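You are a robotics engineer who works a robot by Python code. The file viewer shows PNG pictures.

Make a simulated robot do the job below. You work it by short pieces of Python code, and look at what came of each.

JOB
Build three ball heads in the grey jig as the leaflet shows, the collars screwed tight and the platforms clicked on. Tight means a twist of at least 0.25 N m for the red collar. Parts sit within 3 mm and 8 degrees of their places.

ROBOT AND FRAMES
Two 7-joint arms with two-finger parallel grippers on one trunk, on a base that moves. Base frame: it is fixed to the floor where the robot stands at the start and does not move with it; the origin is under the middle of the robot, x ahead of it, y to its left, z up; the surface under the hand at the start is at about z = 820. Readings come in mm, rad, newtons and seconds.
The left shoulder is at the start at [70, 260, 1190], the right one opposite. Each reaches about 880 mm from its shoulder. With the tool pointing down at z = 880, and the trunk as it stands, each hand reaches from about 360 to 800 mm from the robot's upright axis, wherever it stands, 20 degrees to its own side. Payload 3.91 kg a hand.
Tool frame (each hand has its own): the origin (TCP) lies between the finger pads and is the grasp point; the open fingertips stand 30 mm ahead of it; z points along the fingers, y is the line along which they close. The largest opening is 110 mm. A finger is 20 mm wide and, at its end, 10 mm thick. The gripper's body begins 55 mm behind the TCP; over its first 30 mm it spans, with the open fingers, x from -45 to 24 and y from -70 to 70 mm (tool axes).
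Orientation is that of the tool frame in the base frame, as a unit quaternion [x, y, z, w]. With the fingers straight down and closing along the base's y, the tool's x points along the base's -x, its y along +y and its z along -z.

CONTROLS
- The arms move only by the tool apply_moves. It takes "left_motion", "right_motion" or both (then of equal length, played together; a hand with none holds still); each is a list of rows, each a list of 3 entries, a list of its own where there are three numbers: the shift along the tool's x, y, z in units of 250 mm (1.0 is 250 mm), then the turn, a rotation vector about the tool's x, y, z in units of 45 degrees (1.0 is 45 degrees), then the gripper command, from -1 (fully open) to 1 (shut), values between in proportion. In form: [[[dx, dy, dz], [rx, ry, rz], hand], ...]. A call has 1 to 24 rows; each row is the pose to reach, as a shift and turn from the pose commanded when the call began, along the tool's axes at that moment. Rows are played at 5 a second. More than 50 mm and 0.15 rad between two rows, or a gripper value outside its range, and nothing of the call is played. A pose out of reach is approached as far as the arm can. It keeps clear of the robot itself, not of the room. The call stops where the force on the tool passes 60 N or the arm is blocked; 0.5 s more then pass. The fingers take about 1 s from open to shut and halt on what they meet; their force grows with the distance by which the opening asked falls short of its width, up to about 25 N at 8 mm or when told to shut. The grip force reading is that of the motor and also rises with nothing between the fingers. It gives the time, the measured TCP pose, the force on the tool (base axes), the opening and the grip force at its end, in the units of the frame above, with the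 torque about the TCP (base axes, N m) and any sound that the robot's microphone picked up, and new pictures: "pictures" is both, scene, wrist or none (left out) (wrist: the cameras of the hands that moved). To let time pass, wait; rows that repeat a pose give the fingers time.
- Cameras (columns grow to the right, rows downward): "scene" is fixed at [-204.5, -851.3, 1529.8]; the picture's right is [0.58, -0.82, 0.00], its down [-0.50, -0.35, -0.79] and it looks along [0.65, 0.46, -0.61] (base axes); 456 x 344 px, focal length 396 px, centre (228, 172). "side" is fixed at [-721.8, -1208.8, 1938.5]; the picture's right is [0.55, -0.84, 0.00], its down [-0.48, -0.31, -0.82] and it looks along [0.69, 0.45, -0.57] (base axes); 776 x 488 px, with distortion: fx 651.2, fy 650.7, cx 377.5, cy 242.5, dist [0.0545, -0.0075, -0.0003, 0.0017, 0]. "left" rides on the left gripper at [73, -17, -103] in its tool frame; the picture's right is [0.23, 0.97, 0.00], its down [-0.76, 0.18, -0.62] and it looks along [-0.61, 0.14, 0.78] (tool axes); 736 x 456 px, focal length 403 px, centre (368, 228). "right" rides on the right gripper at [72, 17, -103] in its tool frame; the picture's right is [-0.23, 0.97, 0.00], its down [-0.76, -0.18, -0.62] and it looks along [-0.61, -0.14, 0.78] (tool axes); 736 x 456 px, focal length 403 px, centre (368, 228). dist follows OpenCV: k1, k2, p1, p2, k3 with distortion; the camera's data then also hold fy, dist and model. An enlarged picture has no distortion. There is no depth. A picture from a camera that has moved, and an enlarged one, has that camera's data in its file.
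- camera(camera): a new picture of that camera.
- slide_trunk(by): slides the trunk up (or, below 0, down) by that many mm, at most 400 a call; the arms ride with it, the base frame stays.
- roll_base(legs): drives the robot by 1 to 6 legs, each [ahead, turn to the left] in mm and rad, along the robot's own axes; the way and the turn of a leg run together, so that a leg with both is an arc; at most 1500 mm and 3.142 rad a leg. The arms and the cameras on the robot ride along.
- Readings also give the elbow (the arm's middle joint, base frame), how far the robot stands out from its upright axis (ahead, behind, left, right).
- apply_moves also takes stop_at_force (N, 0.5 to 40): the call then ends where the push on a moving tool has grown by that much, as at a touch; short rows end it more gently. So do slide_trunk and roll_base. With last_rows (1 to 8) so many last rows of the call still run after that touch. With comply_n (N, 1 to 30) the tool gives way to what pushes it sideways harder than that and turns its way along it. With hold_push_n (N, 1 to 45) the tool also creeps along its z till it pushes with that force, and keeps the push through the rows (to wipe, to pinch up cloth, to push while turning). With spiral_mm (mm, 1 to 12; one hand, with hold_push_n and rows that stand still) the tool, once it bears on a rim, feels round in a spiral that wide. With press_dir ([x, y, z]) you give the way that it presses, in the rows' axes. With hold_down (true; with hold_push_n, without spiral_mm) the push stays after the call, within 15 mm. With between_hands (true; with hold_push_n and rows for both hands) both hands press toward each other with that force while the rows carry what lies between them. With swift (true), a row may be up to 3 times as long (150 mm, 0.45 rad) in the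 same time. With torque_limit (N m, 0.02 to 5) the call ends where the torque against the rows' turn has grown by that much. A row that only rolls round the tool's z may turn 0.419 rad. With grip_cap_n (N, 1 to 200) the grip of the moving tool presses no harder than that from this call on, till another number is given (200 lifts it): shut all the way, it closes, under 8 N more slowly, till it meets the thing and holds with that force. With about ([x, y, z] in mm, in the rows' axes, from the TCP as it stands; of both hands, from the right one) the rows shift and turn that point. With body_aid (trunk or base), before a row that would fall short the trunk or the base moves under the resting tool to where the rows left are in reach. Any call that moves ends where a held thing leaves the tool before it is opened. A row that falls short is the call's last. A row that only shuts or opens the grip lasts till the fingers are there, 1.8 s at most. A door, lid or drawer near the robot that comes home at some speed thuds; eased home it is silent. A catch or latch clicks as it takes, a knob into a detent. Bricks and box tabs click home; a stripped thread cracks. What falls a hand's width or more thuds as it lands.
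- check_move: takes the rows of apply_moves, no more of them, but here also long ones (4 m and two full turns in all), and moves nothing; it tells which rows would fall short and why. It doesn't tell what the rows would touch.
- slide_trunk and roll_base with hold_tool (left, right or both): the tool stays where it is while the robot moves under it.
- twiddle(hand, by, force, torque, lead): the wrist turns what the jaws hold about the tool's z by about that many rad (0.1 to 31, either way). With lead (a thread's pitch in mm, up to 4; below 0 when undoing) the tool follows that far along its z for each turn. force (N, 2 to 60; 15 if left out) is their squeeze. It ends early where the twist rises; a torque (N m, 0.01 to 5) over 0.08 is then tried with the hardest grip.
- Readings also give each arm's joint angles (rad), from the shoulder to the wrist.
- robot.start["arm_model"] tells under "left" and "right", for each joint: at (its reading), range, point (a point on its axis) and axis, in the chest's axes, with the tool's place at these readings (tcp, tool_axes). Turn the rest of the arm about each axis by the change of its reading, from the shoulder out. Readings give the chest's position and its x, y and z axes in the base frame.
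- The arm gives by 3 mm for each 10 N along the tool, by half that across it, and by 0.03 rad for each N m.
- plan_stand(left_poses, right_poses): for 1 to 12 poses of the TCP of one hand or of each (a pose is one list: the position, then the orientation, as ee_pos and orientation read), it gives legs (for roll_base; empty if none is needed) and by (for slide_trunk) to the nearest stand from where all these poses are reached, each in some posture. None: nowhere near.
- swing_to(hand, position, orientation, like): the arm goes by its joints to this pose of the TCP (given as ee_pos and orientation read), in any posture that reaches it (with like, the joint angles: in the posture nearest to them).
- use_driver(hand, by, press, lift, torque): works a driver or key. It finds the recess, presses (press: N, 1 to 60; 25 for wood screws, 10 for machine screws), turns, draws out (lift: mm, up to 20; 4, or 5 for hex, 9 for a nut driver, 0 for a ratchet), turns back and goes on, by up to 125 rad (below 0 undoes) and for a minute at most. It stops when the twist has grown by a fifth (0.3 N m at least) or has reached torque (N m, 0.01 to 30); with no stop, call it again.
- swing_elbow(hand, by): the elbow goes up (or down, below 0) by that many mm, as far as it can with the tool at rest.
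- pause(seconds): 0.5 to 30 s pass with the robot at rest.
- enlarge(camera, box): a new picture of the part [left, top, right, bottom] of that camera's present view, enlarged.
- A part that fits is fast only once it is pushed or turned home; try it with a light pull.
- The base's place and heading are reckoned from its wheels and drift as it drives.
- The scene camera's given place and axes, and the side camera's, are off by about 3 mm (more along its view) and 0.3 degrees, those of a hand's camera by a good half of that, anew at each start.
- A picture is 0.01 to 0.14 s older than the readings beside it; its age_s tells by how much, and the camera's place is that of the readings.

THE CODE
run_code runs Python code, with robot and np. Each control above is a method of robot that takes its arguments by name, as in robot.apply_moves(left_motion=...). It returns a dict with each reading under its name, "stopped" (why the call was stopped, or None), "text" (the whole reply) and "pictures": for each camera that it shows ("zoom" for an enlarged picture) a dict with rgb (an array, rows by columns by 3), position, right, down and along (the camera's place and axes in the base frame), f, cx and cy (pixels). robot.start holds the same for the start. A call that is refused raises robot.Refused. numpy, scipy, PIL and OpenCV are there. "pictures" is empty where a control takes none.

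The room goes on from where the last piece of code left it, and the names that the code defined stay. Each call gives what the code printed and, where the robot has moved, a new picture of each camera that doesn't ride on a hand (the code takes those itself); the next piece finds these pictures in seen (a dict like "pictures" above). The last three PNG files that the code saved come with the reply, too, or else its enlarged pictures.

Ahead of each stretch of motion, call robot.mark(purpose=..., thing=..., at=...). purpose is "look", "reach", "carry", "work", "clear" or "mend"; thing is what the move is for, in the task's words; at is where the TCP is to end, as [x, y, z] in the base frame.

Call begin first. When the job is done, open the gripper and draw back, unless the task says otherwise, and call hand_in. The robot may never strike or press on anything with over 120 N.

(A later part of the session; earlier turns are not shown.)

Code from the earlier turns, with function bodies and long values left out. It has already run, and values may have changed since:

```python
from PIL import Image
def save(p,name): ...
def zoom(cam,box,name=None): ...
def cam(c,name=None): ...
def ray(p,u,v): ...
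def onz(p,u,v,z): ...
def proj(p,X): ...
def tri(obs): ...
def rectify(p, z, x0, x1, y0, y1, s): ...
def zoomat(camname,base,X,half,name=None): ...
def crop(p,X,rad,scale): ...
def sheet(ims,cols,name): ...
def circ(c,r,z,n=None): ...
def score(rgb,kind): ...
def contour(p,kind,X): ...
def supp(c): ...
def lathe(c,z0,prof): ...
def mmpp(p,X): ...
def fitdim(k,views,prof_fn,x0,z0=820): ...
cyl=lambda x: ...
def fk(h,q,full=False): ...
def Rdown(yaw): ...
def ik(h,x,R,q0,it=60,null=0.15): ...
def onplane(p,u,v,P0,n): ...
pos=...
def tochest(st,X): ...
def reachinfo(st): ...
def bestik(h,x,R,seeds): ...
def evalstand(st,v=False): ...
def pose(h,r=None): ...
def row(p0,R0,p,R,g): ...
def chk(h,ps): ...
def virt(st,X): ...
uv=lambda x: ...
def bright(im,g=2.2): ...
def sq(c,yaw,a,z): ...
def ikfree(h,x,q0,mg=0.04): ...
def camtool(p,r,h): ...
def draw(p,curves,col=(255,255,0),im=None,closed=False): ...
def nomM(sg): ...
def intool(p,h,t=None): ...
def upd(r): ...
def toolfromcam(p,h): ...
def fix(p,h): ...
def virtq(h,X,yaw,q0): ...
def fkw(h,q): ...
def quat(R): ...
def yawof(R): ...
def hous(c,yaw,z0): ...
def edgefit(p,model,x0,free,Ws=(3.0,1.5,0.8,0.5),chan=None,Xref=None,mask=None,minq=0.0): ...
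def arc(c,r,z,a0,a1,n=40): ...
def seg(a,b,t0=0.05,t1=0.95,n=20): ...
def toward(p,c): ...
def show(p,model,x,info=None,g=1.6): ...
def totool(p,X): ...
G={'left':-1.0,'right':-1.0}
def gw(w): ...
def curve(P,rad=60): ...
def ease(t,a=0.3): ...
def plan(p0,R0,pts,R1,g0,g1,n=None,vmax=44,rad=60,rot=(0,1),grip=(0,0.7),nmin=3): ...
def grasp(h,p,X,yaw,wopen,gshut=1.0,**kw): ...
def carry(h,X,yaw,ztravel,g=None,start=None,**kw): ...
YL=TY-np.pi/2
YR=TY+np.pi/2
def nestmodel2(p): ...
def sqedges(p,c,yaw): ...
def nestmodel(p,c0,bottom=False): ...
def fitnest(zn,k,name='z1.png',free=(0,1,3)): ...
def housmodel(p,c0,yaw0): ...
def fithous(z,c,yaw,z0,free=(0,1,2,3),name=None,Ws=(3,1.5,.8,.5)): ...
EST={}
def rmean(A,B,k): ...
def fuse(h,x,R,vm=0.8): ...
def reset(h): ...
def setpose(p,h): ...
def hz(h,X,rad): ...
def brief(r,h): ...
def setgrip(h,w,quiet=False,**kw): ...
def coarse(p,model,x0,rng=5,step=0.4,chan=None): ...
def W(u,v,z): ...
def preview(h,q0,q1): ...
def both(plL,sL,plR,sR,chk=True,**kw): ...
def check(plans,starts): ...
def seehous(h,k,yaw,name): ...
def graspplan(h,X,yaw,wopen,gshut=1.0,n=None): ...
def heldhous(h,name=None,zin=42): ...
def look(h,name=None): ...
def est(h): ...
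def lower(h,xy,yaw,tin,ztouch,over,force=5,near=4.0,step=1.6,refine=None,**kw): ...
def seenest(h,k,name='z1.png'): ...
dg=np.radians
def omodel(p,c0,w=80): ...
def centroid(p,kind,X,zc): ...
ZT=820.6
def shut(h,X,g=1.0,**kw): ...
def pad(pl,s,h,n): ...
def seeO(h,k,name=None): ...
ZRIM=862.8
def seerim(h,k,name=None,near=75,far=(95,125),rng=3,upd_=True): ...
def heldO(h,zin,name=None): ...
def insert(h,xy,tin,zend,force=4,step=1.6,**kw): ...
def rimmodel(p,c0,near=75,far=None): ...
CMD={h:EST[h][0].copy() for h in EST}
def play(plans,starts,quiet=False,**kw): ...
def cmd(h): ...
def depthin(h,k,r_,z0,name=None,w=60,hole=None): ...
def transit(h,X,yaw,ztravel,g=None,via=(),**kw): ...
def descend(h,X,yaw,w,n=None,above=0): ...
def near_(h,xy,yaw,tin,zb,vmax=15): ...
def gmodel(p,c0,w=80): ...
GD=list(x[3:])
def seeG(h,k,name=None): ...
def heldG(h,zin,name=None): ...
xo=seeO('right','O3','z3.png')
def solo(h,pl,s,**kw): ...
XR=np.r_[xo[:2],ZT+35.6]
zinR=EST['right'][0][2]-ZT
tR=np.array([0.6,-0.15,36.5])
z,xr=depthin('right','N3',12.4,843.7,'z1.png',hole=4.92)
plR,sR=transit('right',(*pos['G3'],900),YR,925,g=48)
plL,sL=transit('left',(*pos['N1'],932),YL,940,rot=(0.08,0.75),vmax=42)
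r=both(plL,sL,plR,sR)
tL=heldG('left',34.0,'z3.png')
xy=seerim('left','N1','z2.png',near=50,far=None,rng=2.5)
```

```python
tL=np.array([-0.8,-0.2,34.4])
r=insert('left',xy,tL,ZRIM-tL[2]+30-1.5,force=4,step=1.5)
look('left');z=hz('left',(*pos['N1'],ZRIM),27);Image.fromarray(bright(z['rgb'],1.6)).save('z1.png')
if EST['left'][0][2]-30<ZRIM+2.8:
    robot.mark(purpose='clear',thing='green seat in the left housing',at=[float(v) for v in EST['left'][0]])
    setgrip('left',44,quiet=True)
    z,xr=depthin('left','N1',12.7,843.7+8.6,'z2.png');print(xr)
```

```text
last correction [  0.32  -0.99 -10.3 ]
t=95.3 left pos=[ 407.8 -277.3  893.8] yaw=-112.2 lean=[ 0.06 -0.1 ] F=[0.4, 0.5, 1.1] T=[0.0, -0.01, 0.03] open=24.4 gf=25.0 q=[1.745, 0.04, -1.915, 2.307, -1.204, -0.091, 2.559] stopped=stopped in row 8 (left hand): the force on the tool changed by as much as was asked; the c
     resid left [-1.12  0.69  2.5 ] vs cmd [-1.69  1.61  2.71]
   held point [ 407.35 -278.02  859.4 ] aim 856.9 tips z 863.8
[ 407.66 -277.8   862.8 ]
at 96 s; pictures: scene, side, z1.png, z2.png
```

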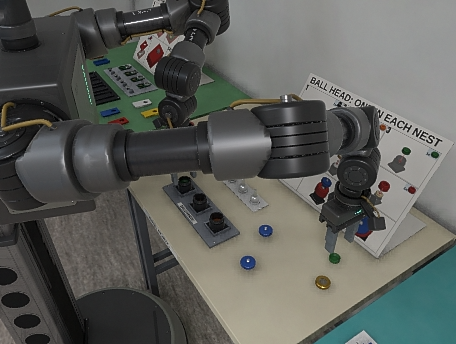

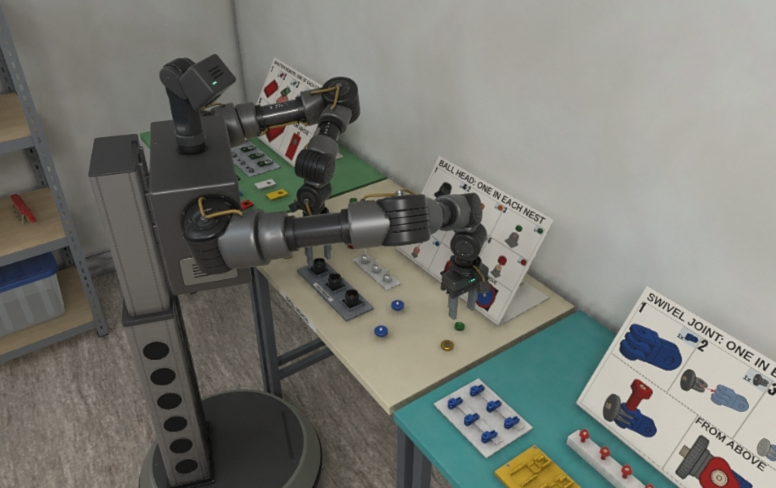

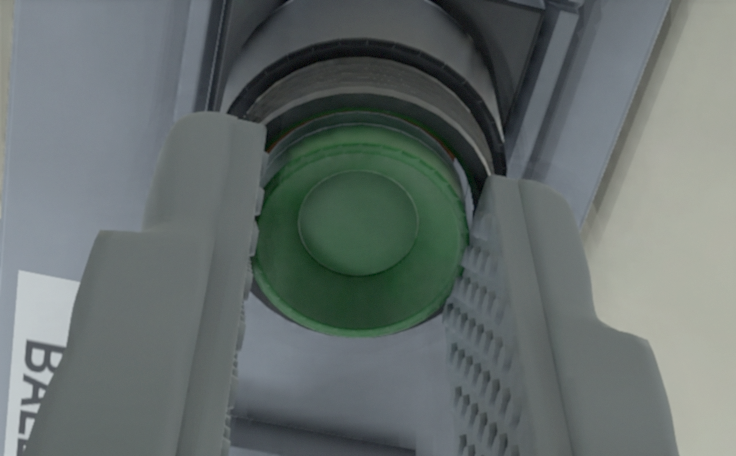

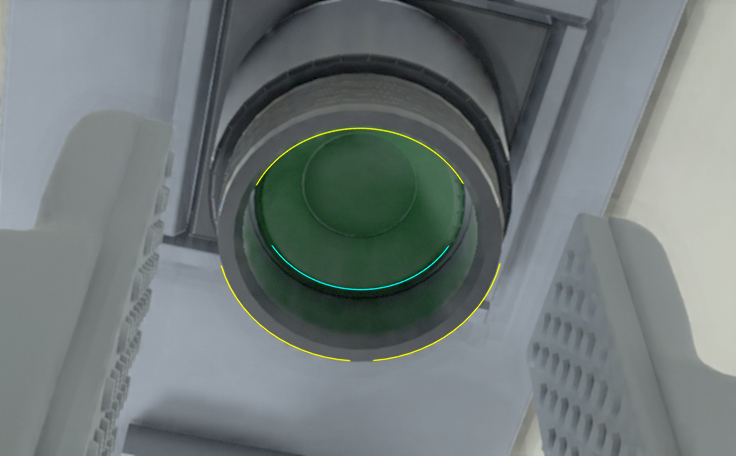

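```python
def greendepth(h,k,name):
    z,xr=depthin(h,k,12.7,None);a=toward(z,xr)
    m=lambda x:[(arc(x[:2],GD[2],x[2],a+dg(50),a+dg(310)),0)]
    x,info=edgefit(z,m,[*xr[:2],847.6],[0,1],Ws=(1,.5));d=x[:2]-xr[:2]
    print('green floor centre offset at nominal depth: toward camera',round(d@[np.cos(a),np.sin(a)],2),'across',round(d@[-np.sin(a),np.cos(a)],2),info['rms'])
    if name: Image.fromarray(show(z,m,x,info,1.8)).save(name)
    pos[k]=tuple(xr[:2])
greendepth('left','N1','z3.png')
def shut(h,X,g=1.0,**kw):
    x0,R0=est(h);xa=CMD[h]+0.6*(x0-CMD[h]);X=np.array(X,float);print('   last correction',X-xa);assert np.linalg.norm(X-xa)<8
    pl=[(X,R0,G[h]),(X,R0,g)] if np.linalg.norm(X-xa)>0.8 else [(xa,R0,g)]
    return play({h:pl},{h:(xa,R0)},**kw)
def zin(h): return (CMD[h]+0.5*(EST[h][0]-CMD[h]))[2]-ZT
xg=seeG('right','G3');XR=np.r_[xg[:2],ZT+35.2]
plL,sL=transit('left',(*pos['G1'],900),YL,930,g=50,vmax=42)
plR,sR=descend('right',XR,YR,42,n=6,above=0.5)
robot.mark(purpose='reach',thing='green seats',at=[float(v) for v in XR])
r=both(plL,sL,pad(plR,sR,'right',len(plL)),sR);assert r and not r['stopped']
r=shut('right',XR);zinR=zin('right');assert 23<r['right_opening']<27
tR=heldG('right',zinR,'z1.png')
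xg=seeG('left','G1','z2.png')
```

```text
green floor centre offset at nominal depth: toward camera -0.25 across -0.13 0.07282618256527745
G3 [ 419.58 -710.5 ] free z [ 419.81 -710.17  819.62] 0.062 119
check: 15 rows; every row is in reach ; min hand gap 433
t=99.7 left pos=[ 775.4 -136.5  897. ] yaw=-112.4 lean=[-0.13 -0.22] F=[-0.5, -0.1, 0.3] T=[0.01, 0.02, 0.03] open=50.4 gf=0.0 q=[1.824, 0.892, -2.103, 1.726, -1.213, 0.108, 1.145] stopped=
     resid left [-2.1 -1.  -3. ] vs cmd [-2.1 -1.  -3. ]
t=99.7 right pos=[ 421.5 -710.2  856. ] yaw=67.3 lean=[0.06 0.32] F=[0.0, 0.6, 0.4] T=[-0.01, 0.04, 0.0] open=42.6 gf=0.1 q=[1.693, 0.346, -2.176, 1.225, -1.068, 0.297, 0.592] stopped=
     resid right [ 1.92  0.3  -0.3 ] vs cmd [ 1.92  0.3  -0.3 ]
   last correction [-1.38 -0.22 -0.28]
t=100.8 right pos=[ 418.9 -710.1  856.3] yaw=67.3 lean=[0.06 0.32] F=[0.7, -0.1, 0.6] T=[-0.01, 0.02, -0.01] open=24.4 gf=25.2 q=[1.693, 0.349, -2.175, 1.23, -1.068, 0.293, 0.592] stopped=
     resid right [-0.68  0.4   0.5 ] vs cmd [0.12 0.53 0.37]
held [ 0.51 -0.1  35.53] free z [ 0.22 -0.16 36.03] 0.043 120 120
G1 [ 778.9  -135.64] free z [ 778.84 -135.93  819.88] 0.053 118
at 101 s; pictures: scene, side, z3.png, z1.png, z2.png
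```

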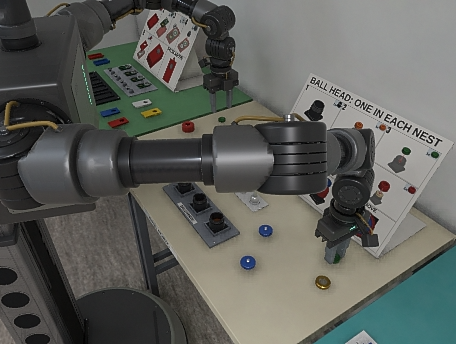

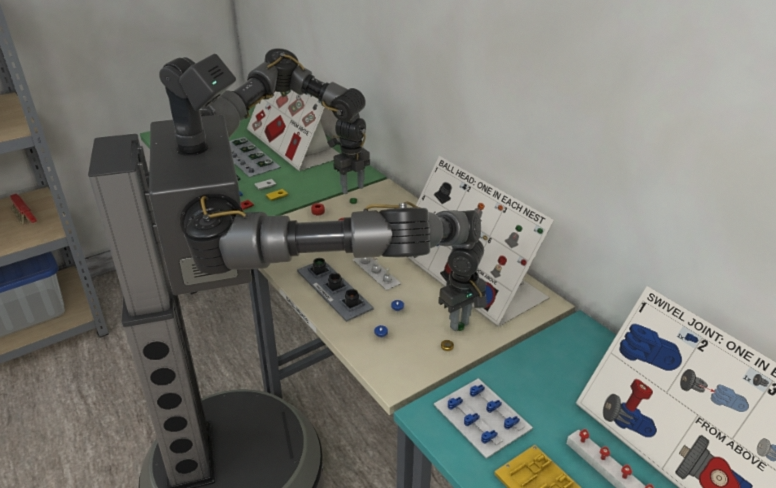

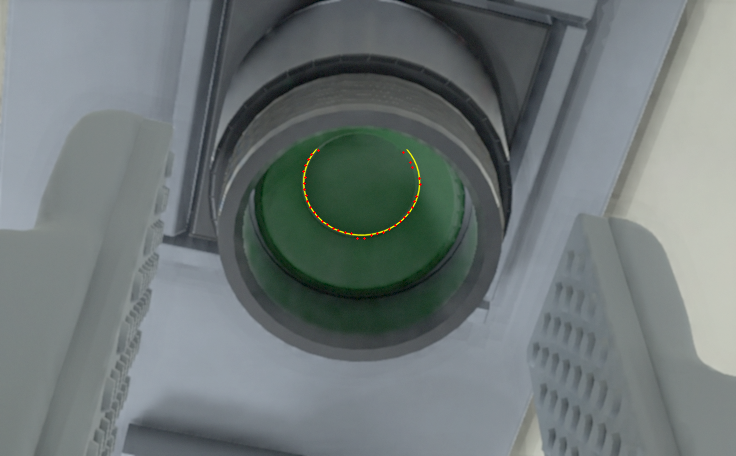

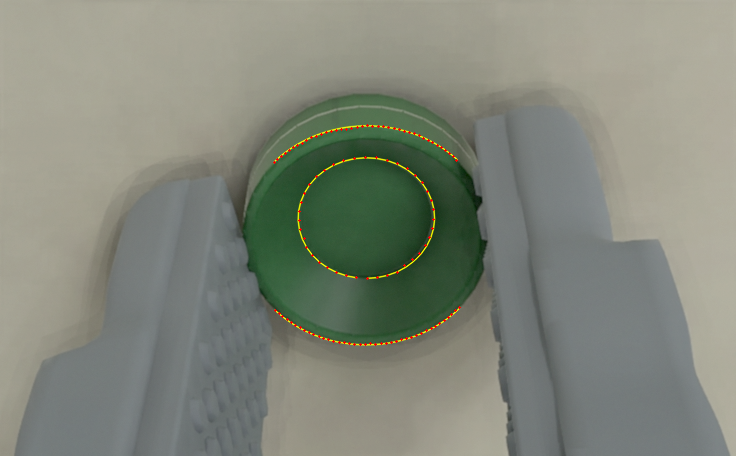

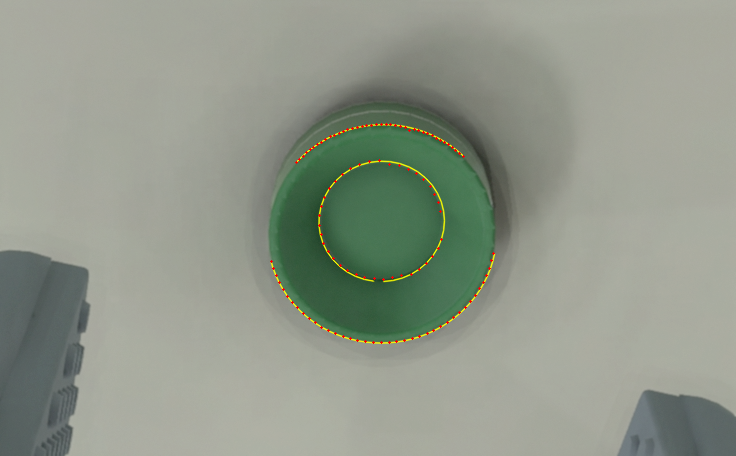

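```python
XL=np.r_[xg[:2],ZT+34.8]
plR,sR=transit('right',(*pos['N3'],932),YR,938,vmax=36)
plL,sL=descend('left',XL,YL,42,n=6,above=0.5)
robot.mark(purpose='carry',thing='green seat to the right housing (left hand grips the last one)',at=[*map(float,pos['N3']),894])
r=both(pad(plL,sL,'left',len(plR)),sL,plR,sR);assert r and not r['stopped']
r=shut('left',XL);zinL=zin('left');assert 23<r['left_opening']<27
tL=heldG('left',zinL)
tR=heldG('right',zinR)
def place_in_bore(h,k,t,yaw):
    xy=seerim(h,k)
    near_(h,xy,yaw,t,ZRIM+4.5)
    xy2=seerim(h,k,'z1.png',near=50,far=None,rng=2.5);assert np.linalg.norm(xy2-xy)<2.2
    r=insert(h,xy2,t,ZRIM-t[2]+30-1.5,force=4,step=1.5)
    return EST[h][0][2]-30<ZRIM+3.0
if place_in_bore('right','N3',tR,YR):
    robot.mark(purpose='clear',thing='green seat in the right housing',at=[float(v) for v in EST['right'][0]])
    setgrip('right',44,quiet=True);greendepth('right','N3','z2.png')
```

```text
check: 14 rows; every row is in reach ; min hand gap 527
t=104.0 left pos=[ 779.  -133.3  854.7] yaw=-112.4 lean=[0.19 0.13] F=[-0.4, -0.7, -0.3] T=[0.01, 0.02, -0.01] open=42.5 gf=0.0 q=[1.749, 0.878, -2.143, 1.688, -1.129, 0.059, 1.126] stopped=
     resid left [ 0.1   2.34 -1.2 ] vs cmd [ 0.1   2.34 -1.2 ]
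t=104.0 right pos=[ 345.8 -431.7  932.1] yaw=67.7 lean=[-0.09 -0.48] F=[-0.1, 0.5, 0.0] T=[0.01, 0.01, -0.02] open=24.4 gf=25.4 q=[1.834, 0.199, -1.883, 2.231, -1.218, 0.051, 1.663] stopped=
     resid right [1.44 2.23 0.1 ] vs cmd [1.44 2.23 0.1 ]
   last correction [-0.08 -1.69  0.36]
t=104.9 left pos=[ 779.2 -134.8  854.6] yaw=-112.4 lean=[ 0.16 -0.03] F=[1.0, -0.3, 1.0] T=[-0.01, 0.0, -0.03] open=24.4 gf=24.8 q=[1.747, 0.874, -2.14, 1.682, -1.129, 0.061, 1.126] stopped=
     resid left [ 0.3   0.84 -0.8 ] vs cmd [ 0.35  1.82 -1.3 ]
held [-0.43 -0.34 34.59] free z [-1.05 -0.21 35.75] 0.113 120 120
held [ 0.48 -0.11 35.54] free z [-0.68 -0.36 37.35] 0.058 111 120
rim N3 [ 344.32 -434.12] moved [-0.04 -0.19] free z [ 344.41 -433.94  862.19] 0.04 85 90
     resid right [-0.71  0.54 -2.54] vs cmd [-0.71  0.54 -2.54]
rim N3 [ 342.5  -433.34] moved [-1.82  0.79] free z [ 342.55 -433.27  862.61] 0.015 60 60
   last correction [-1.25  0.33 -9.  ]
t=108.1 right pos=[ 343.1 -434.9  894.4] yaw=67.3 lean=[-0.03  0.25] F=[-1.2, -0.2, 0.8] T=[-0.02, -0.02, -0.01] open=24.4 gf=25.4 q=[1.758, 0.201, -1.941, 2.201, -1.192, -0.04, 1.63] stopped=stopped in row 8 (right hand): the force on the tool changed by as much as was asked; the 
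     resid right [ 0.65 -2.13  3.1 ] vs cmd [ 0.15 -1.75  1.33]
   held point [ 342.99 -435.23  858.86] aim 855.7641170072807 tips z 864.4
green floor centre offset at nominal depth: toward camera -0.73 across 0.59 0.07763368030516997
at 109 s; pictures: scene, side, z1.png, z2.png
```

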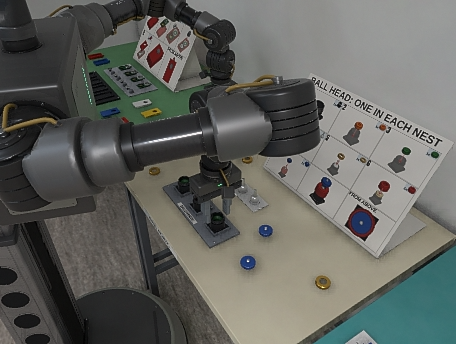

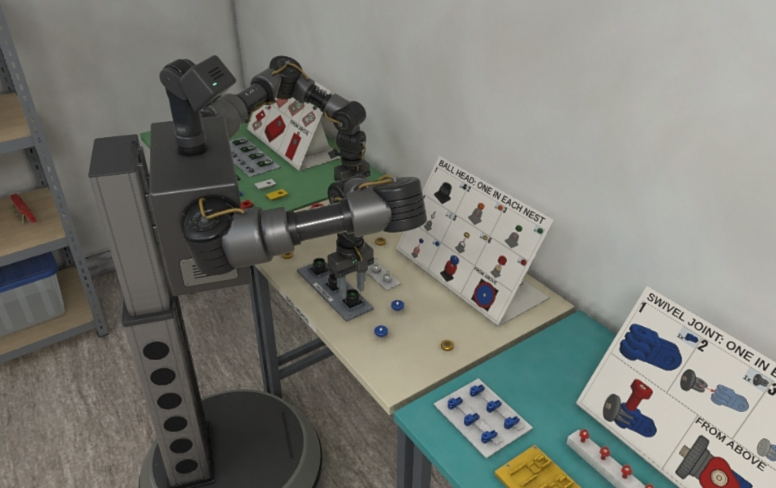

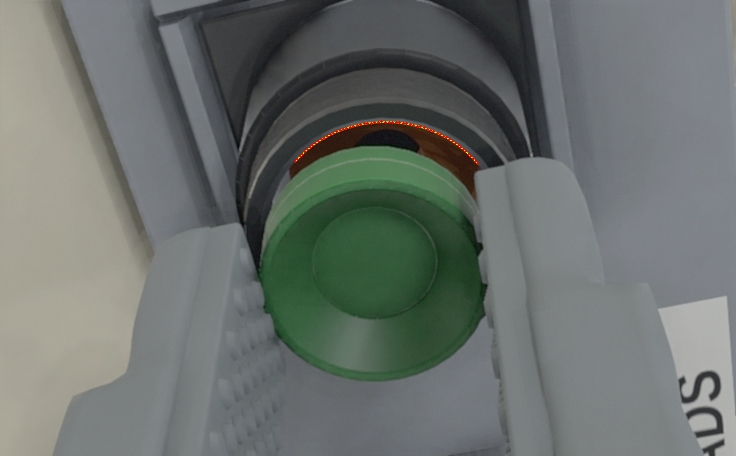

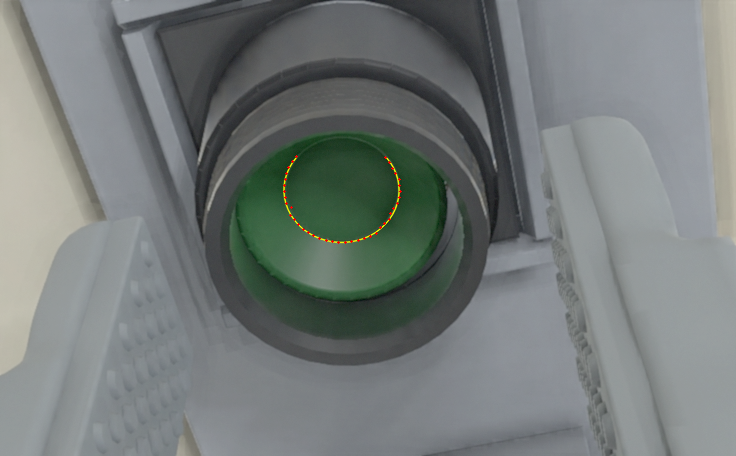

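```python
plR,sR=transit('right',(*pos['Y3'],900),YR,925,g=54)
plL,sL=transit('left',(*pos['N2'],932),YL,940,vmax=42)
robot.mark(purpose='carry',thing='green seat to the middle housing (right hand reaches for a gold ring)',at=[*map(float,pos['N2']),894])
r=both(plL,sL,plR,sR);assert r and not r['stopped']
tL=heldG('left',34.8)
if place_in_bore('left','N2',tL,YL):
    robot.mark(purpose='clear',thing='green seat in the middle housing',at=[float(v) for v in EST['left'][0]])
    setgrip('left',44,quiet=True);greendepth('left','N2','z2.png')
look('right');zy=hz('right',(*pos['Y3'],826),26);save(zy,'z3.png')
```

```text
check: 18 rows; every row is in reach ; min hand gap 362
t=112.7 left pos=[ 376.3 -353.9  930. ] yaw=-112.4 lean=[ 0.16 -0.03] F=[0.5, -0.2, 0.6] T=[0.02, -0.01, -0.01] open=24.4 gf=25.3 q=[1.836, -0.106, -1.833, 2.061, -1.197, 0.099, 2.485] stopped=
     resid left [ 0.5   2.04 -2.  ] vs cmd [ 0.5   2.04 -2.  ]
t=112.7 right pos=[ 343.8 -717.4  898.8] yaw=67.8 lean=[ 0.29 -0.22] F=[0.6, 0.0, -0.5] T=[0.02, 0.01, -0.02] open=53.5 gf=0.0 q=[1.798, 0.588, -2.103, 1.553, -1.164, 0.192, 0.616] stopped=
     resid right [ 0.3 -0.9 -1.2] vs cmd [ 0.3 -0.9 -1.2]
held [-0.7  -0.31 34.8 ] free z [-1.12 -0.25 35.61] 0.054 117 120
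rim N2 [ 375.33 -356.88] moved [-0.47 -0.95] free z [ 375.33 -357.26  861.8 ] 0.033 73 90
     resid left [-0.89 -0.65  1.7 ] vs cmd [-0.89 -0.65  1.7 ]
rim N2 [ 375.13 -357.24] moved [-0.2  -0.36] free z [ 375.27 -356.42  864.82] 0.021 60 60
   last correction [  0.57   0.21 -12.5 ]
t=115.8 left pos=[ 375.7 -356.7  894.5] yaw=-112.4 lean=[0.19 0.13] F=[0.1, -0.1, 0.8] T=[0.0, 0.0, 0.01] open=24.4 gf=25.0 q=[1.77, -0.129, -1.902, 2.021, -1.169, 0.028, 2.456] stopped=stopped in row 8 (left hand): the force on the tool changed by as much as was asked; the c
     resid left [0.13 0.09 3.2 ] vs cmd [-0.49 -0.37  4.39]
   held point [ 375.26 -357.16  859.7 ] aim 856.5012421564408 tips z 864.5
green floor centre offset at nominal depth: toward camera -0.65 across -0.48 0.03384398858775403
at 117 s; pictures: scene, side, z1.png, z2.png, z3.png
```

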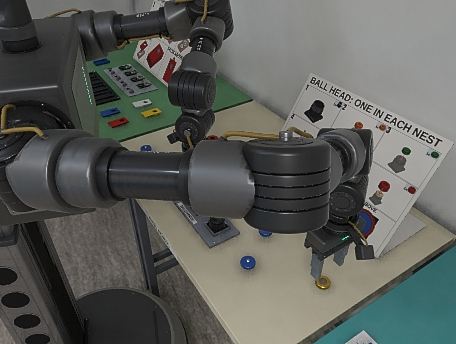

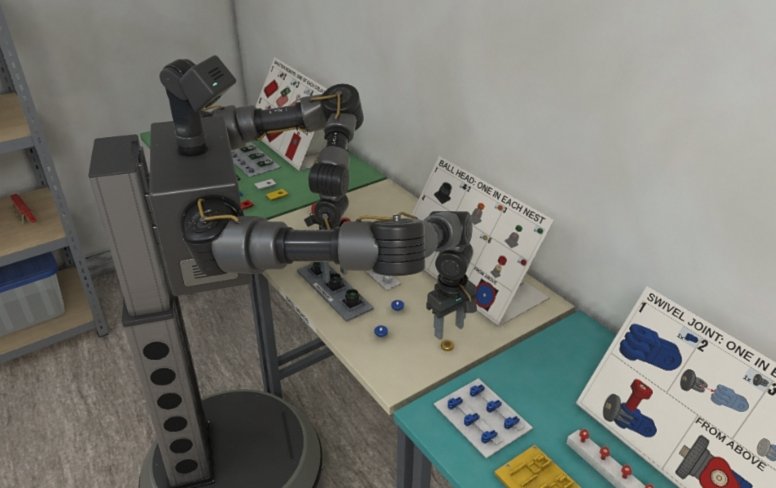

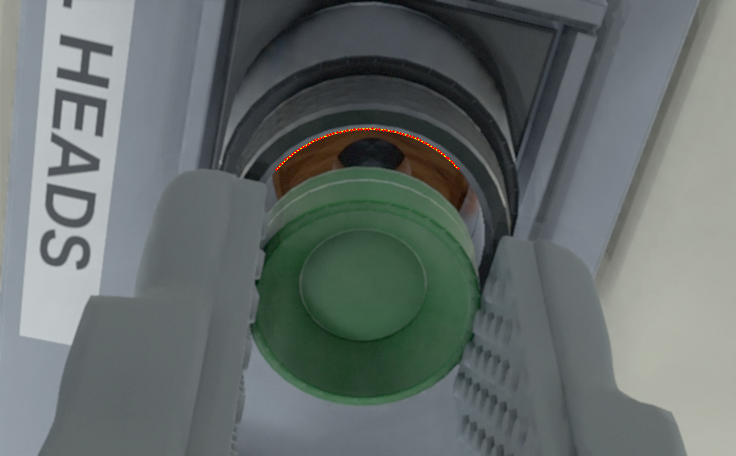

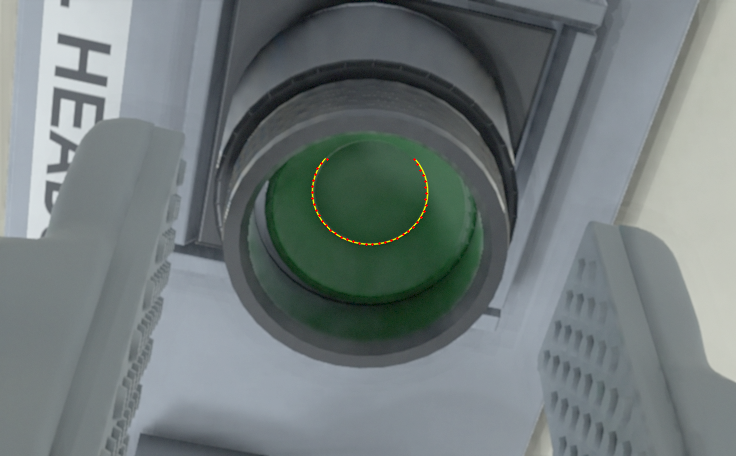

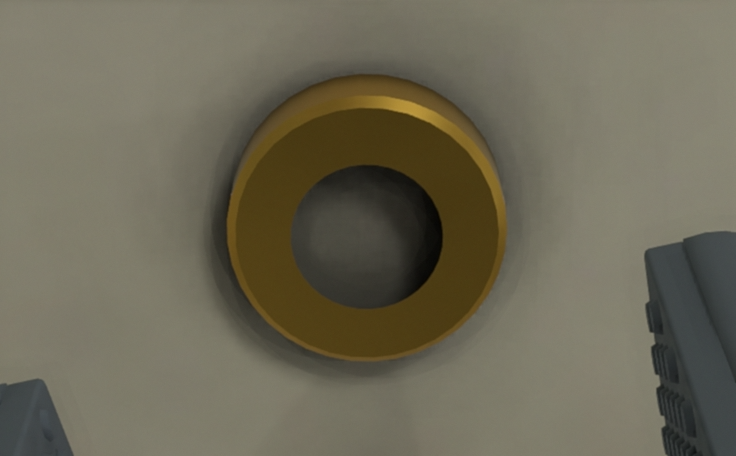

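```python
zoom('side',[445,222,520,285],'z1.png')
robot.mark(purpose='reach',thing='ball stud',at=[480.0,-458.0,882.0])
for k in('S1','S2','S3'): pos[k]=(pos[k][0]-1.2,pos[k][1]-0.7)
r=solo('left',*transit('left',(*pos['S3'],925),YL,930,g=42,vmax=30))
look('left','l.png');zs_=hz('left',(*pos['S3'],848),28)
def sphere(p,C,R,a0=0,a1=360,n=60):
    C=np.array(C,float);d=C-p['position'];L=np.linalg.norm(d);d/=L
    e1=np.array([0,0,-1.]);e1=e1-d*(e1@d);e1/=np.linalg.norm(e1);e2=np.cross(d,e1)
    a=np.radians(np.linspace(a0,a1,n));rr=R*np.sqrt(1-(R/L)**2)
    return C-d*R*R/L+rr*(np.outer(np.cos(a),e1)+np.outer(np.sin(a),e2))
Image.fromarray(np.vstack([zs_['rgb'],draw(zs_,[sphere(zs_,(*pos['S3'],836),12.25),circ(pos['S3'],4,866)])])).save('z2.png')
```

```text
check: 9 rows; every row is in reach ; min hand gap 293
t=118.9 left pos=[ 479.5 -457.2  924.2] yaw=-112.6 lean=[-0.03  0.25] F=[-0.5, 0.8, -0.2] T=[-0.02, 0.04, 0.0] open=42.0 gf=0.1 q=[1.817, -0.106, -1.967, 1.506, -1.164, 0.276, 1.951] stopped=
     resid left [-0.1  1.  -0.8] vs cmd [-0.1  1.  -0.8]
at 119 s; pictures: scene, side, z1.png, l.png, z2.png
```

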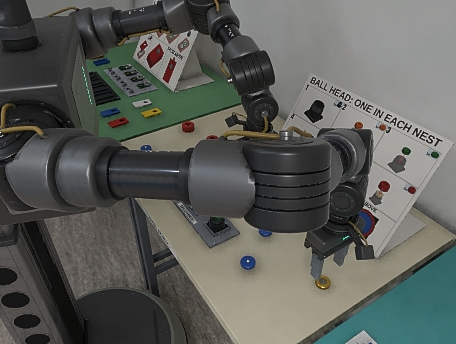

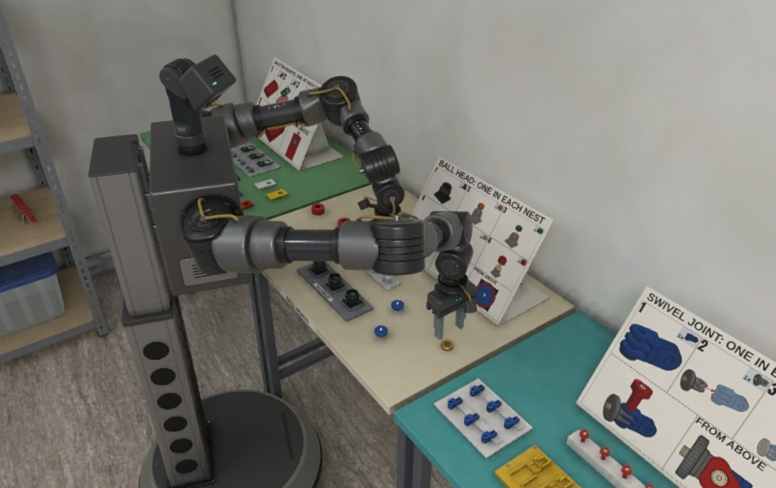

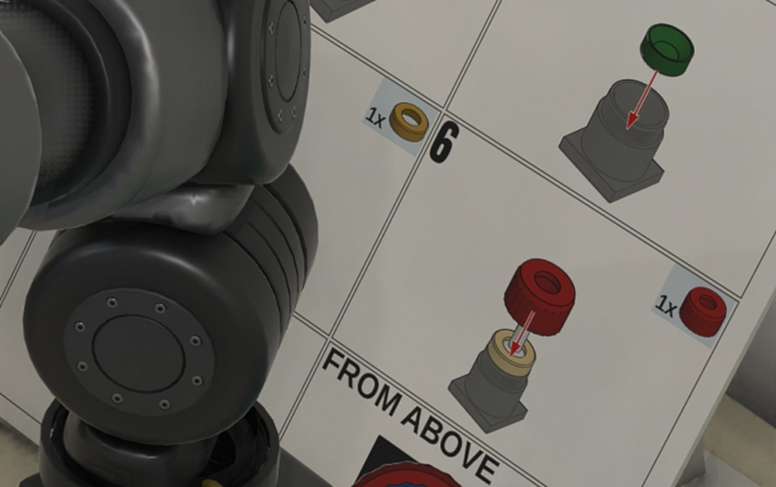

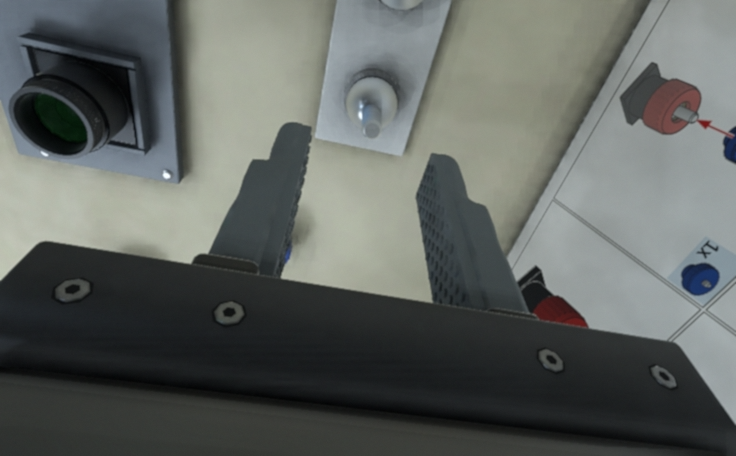

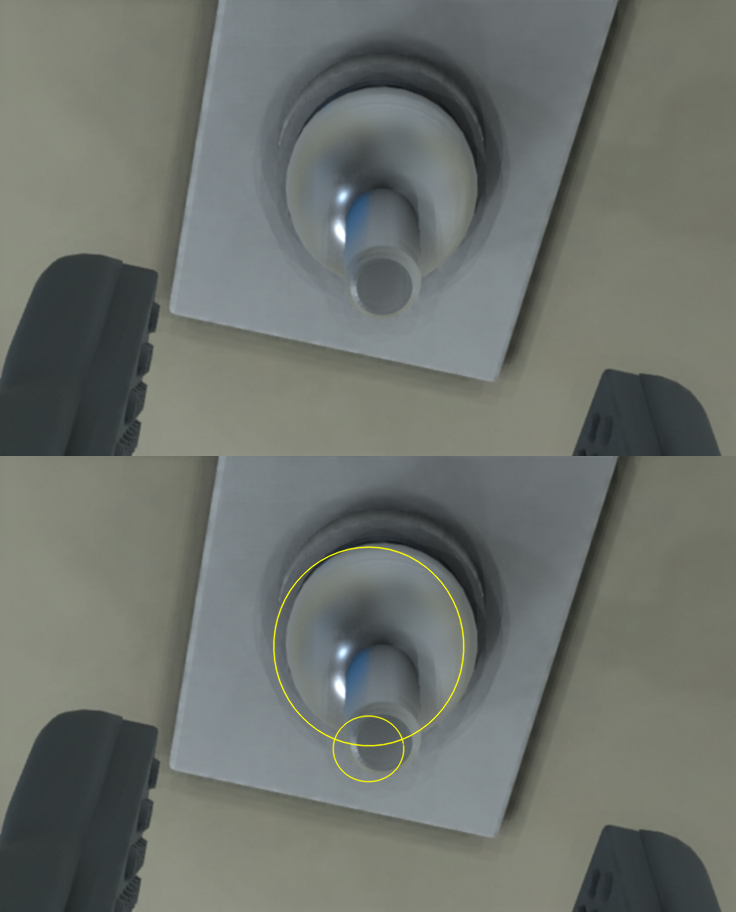

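```python
def ballmodel(p,a0=-120,a1=120):
    return lambda x:[(sphere(p,x[:3],x[3],a0,a1),0)]
def seeball(h,k,name=None,zc=836.0):
    look(h);z=hz(h,(*pos[k],848),28);m=ballmodel(z)
    m2=lambda x:[(sphere(z,x[:3],x[3],-110,110),-1)]
    x=coarse(z,m2,[*pos[k],zc,12.25],rng=4,step=0.3);x,info=edgefit(z,m2,x,[0,1,3],Ws=(.8,.5))
    mt=lambda y:[(circ(y[:2],3.25,y[2],40),0)]
    y=coarse(z,mt,[*x[:2],zc+30],rng=1.6,step=0.2);y,i2=edgefit(z,mt,y,[0,1],Ws=(.4,.3))
    print('ball',x,round(info['rms'],3),info['n'],'top offset',y[:2]-x[:2],round(i2['rms'],3))
    if name: Image.fromarray(draw(z,[mt(y)[0][0]],im=show(z,m2,x,info,1.0))).save(name)
    return x,y
xb,yb=seeball('left','S3','z1.png')
```

```text
ball [ 481.32 -458.01  836.     12.31] 0.031 60 top offset [0.17 0.3 ] 0.091
at 119 s; pictures: z1.png
```

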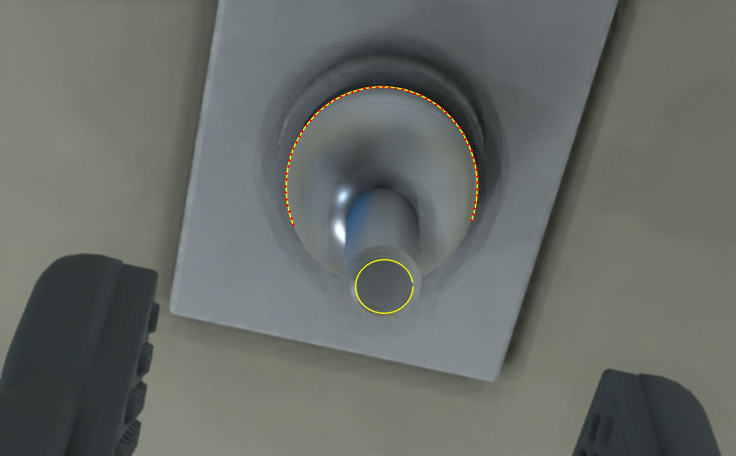

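```python
def heldball(h,zi,name=None):
    p=look(h);X=p['tcp']+p['R']@[0,0,zi];z=hz(h,X,24);m=lambda x:[(sphere(z,x[:3],12.3,-75,75),0)]
    x=coarse(z,m,X,rng=2.5,step=0.25);x,info=edgefit(z,m,x,[0,1],Ws=(.7,.4));t=totool(z,x);print('held ball',t,round(info['rms'],3),info['n'])
    if name: Image.fromarray(show(z,m,x,info,1.2)).save(name)
    return t
XL=np.r_[(xb[:2]+yb[:2])/2,883.0]
robot.mark(purpose='reach',thing='ball stud',at=[float(v) for v in XL])
solo('left',*descend('left',XL,YL,24,n=5,above=0.5),quiet=True)
r=shut('left',XL);zb=zin('left')+ZT-836;assert 5<r['left_opening']<9.5
tL=heldball('left',zb,'z1.png')
robot.mark(purpose='carry',thing='ball stud to the right housing',at=[*map(float,pos['N3']),906])
solo('left',*transit('left',(*pos['N3'],952),YL,955,vmax=30,rad=35))
tL=heldball('left',zb,'z2.png')
xy=seerim('left','N3','z3.png')
```

```text
check: 5 rows; every row is in reach ; min hand gap 293
     resid left [-0.91 -0.64 -0.6 ] vs cmd [-0.91 -0.64 -0.6 ]
   last correction [ 0.65  0.46 -0.07]
t=120.9 left pos=[ 482.3 -458.2  881.7] yaw=-112.6 lean=[-0.22 -0.29] F=[0.7, 0.3, -0.4] T=[-0.04, 0.0, 0.0] open=7.9 gf=24.6 q=[1.747, -0.113, -2.026, 1.48, -1.103, 0.215, 1.939] stopped=
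     resid left [ 0.89 -0.34 -1.3 ] vs cmd [ 0.51 -0.6  -1.55]
held ball [-0.86 -0.41 46.4 ] 0.028 58
check: 10 rows; every row is in reach ; min hand gap 279
t=123.3 left pos=[ 343.9 -434.7  951.3] yaw=-112.4 lean=[-0.03  0.25] F=[-0.8, -0.5, -0.4] T=[0.0, -0.01, 0.02] open=7.8 gf=24.8 q=[1.869, -0.274, -1.801, 1.714, -1.223, 0.243, 2.332] stopped=
     resid left [-0.6   0.49 -0.7 ] vs cmd [-0.6   0.49 -0.7 ]
held ball [-0.8  -0.35 46.4 ] 0.018 58
rim N3 [ 345.59 -433.33] moved [1.09 1.86] free z [ 345.7  -433.02  864.  ] 0.164 65 90
at 123 s; pictures: scene, side, z1.png, z2.png, z3.png
```

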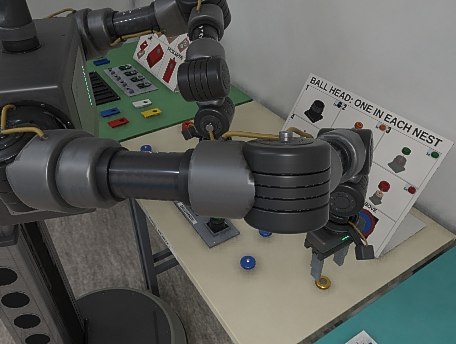

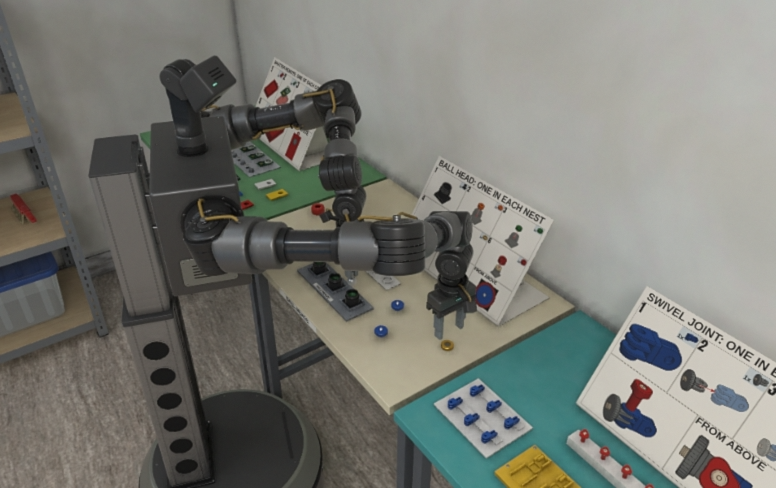

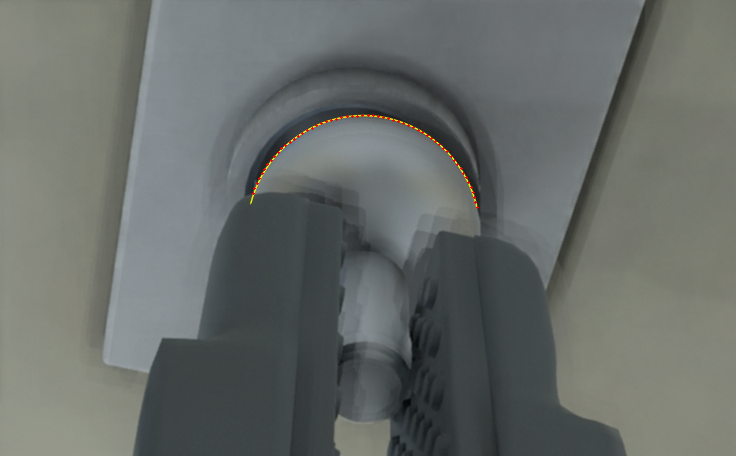

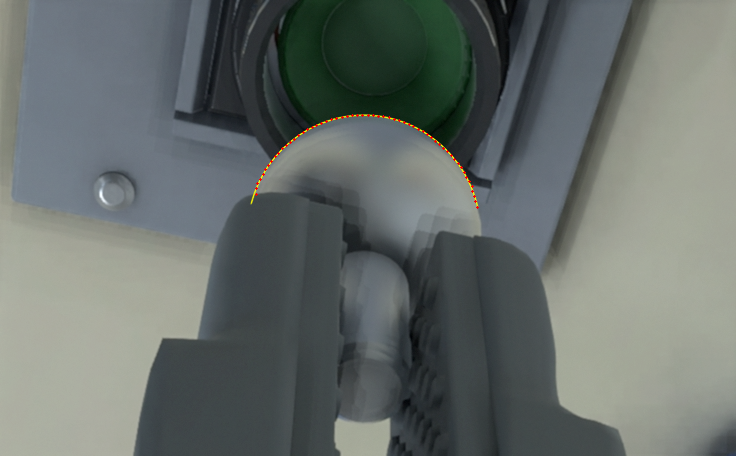

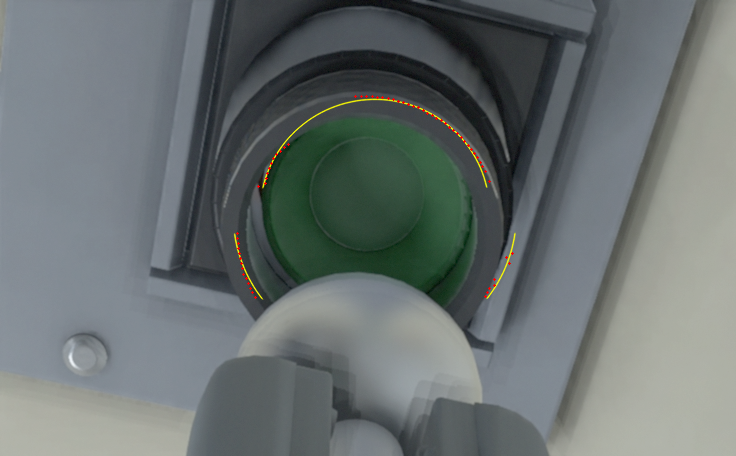

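```python
def gch(rgb):
    f=rgb.astype(np.float32)+6;return (2*f[...,1]-f[...,0]-f[...,2])/f.sum(2)
def seerimG(h,k,name=None,near=55,rng=3):
    look(h);z=hz(h,(*pos[k],ZRIM-3),27);a=toward(z,pos[k])
    m=lambda x:[(arc(x[:2],13.45,x[2]-1.4,a-dg(near),a+dg(near),60),-1)]
    x=coarse(z,m,[*pos[k],ZRIM],rng=rng,step=0.25,chan=gch);x,info=edgefit(z,m,x,[0,1],Ws=(.8,.5),chan=gch)
    print('rim',k,x[:2],'moved',x[:2]-pos[k],round(info['rms'],3),info['n'],info['N'])
    if name: Image.fromarray(draw(z,[circ(x,16.5,ZRIM)],col=(0,255,255),im=show(z,m,x,info,1.7))).save(name)
    pos[k]=tuple(x[:2]);return x[:2]
pos['N3']=(344.0,-435.0)
xy=seerimG('left','N3','z1.png')
assert np.linalg.norm(xy-[344,-435])<2
near_('left',xy,YL,tL,ZRIM+13)
xy2=seerimG('left','N3','z2.png',near=45,rng=2.5);print('offset',xy2-(EST['left'][0]+EST['left'][1]@tL)[:2])
```

```text
rim N3 [ 343.82 -435.1 ] moved [-0.18 -0.1 ] 0.026 60 60
     resid left [-0.65 -1.4   0.3 ] vs cmd [-0.65 -1.4   0.3 ]
rim N3 [ 343.24 -436.26] moved [-0.58 -1.16] 0.018 60 60
offset [0.2  0.55]
at 124 s; pictures: scene, side, z1.png, z2.png
```

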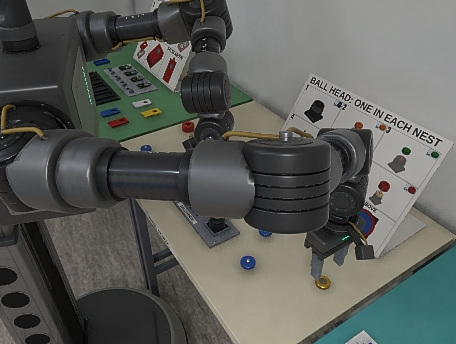

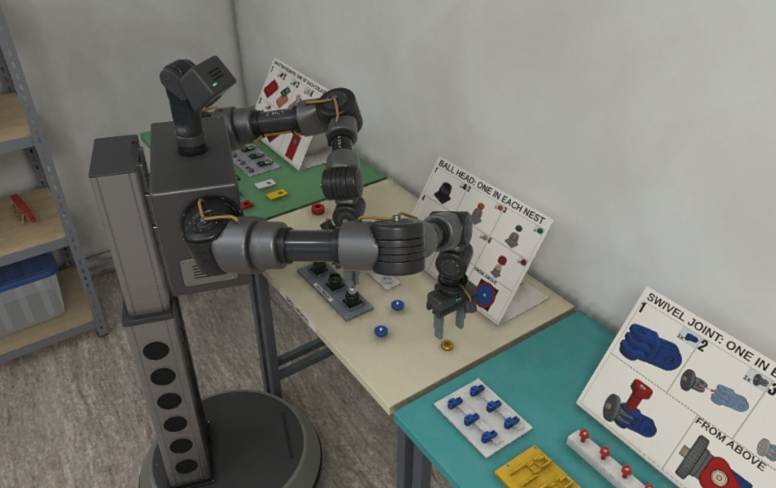

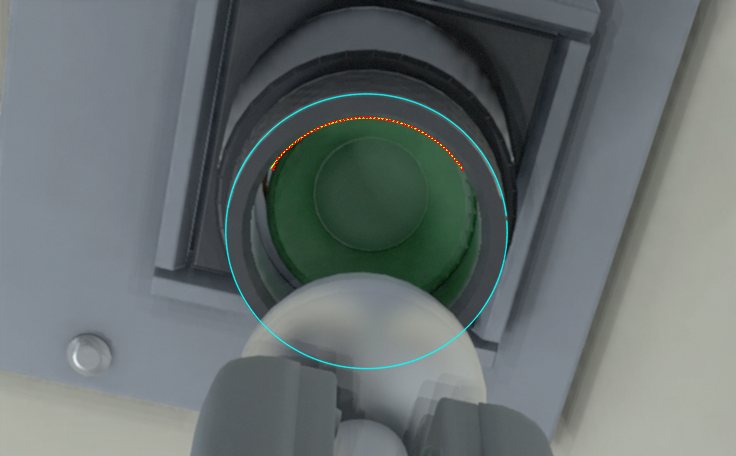

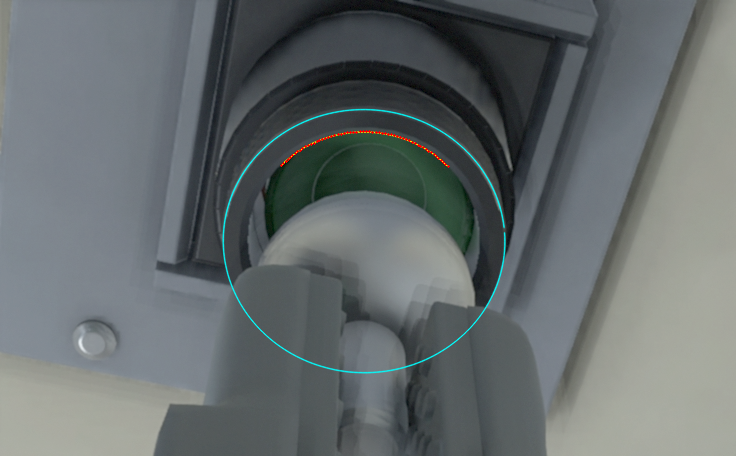

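```python
r=insert('left',xy2,tL,855.5,force=3,step=2.0)
t2=heldball('left',zb,'z1.png')
cz=EST['left'][0][2]-zb
if cz<863:
    robot.mark(purpose='clear',thing='ball stud in the right housing',at=[float(v) for v in EST['left'][0]])
    setgrip('left',42,quiet=True)
    look('left');z=hz('left',(*pos['N3'],cz+12),30)
    Image.fromarray(np.vstack([bright(z['rgb'],1.3),draw(z,[sphere(z,(*pos['N3'],cz),12.3),circ(pos['N3'],3.25,cz+30),circ(pos['N3'],16.5,ZRIM)],im=bright(z['rgb'],1.3))])).save('z2.png')
```

```text
last correction [  0.2    0.55 -20.61]
t=127.0 left pos=[ 346.  -433.2  906.8] yaw=-112.3 lean=[-0.16 -0.38] F=[-0.1, -0.5, 0.1] T=[-0.02, 0.01, -0.04] open=7.8 gf=24.8 q=[1.796, -0.288, -1.878, 1.703, -1.169, 0.161, 2.325] stopped=stopped in row 11 (left hand): the force on the tool changed by as much as was asked; the 
     resid left [2.   2.15 4.91] vs cmd [1.54 1.17 5.12]
   held point [ 345.24 -434.11  860.41] aim 855.5 tips z 876.8
held ball [-0.78 -0.32 46.4 ] 0.041 58
at 128 s; pictures: scene, side, z1.png, z2.png
```

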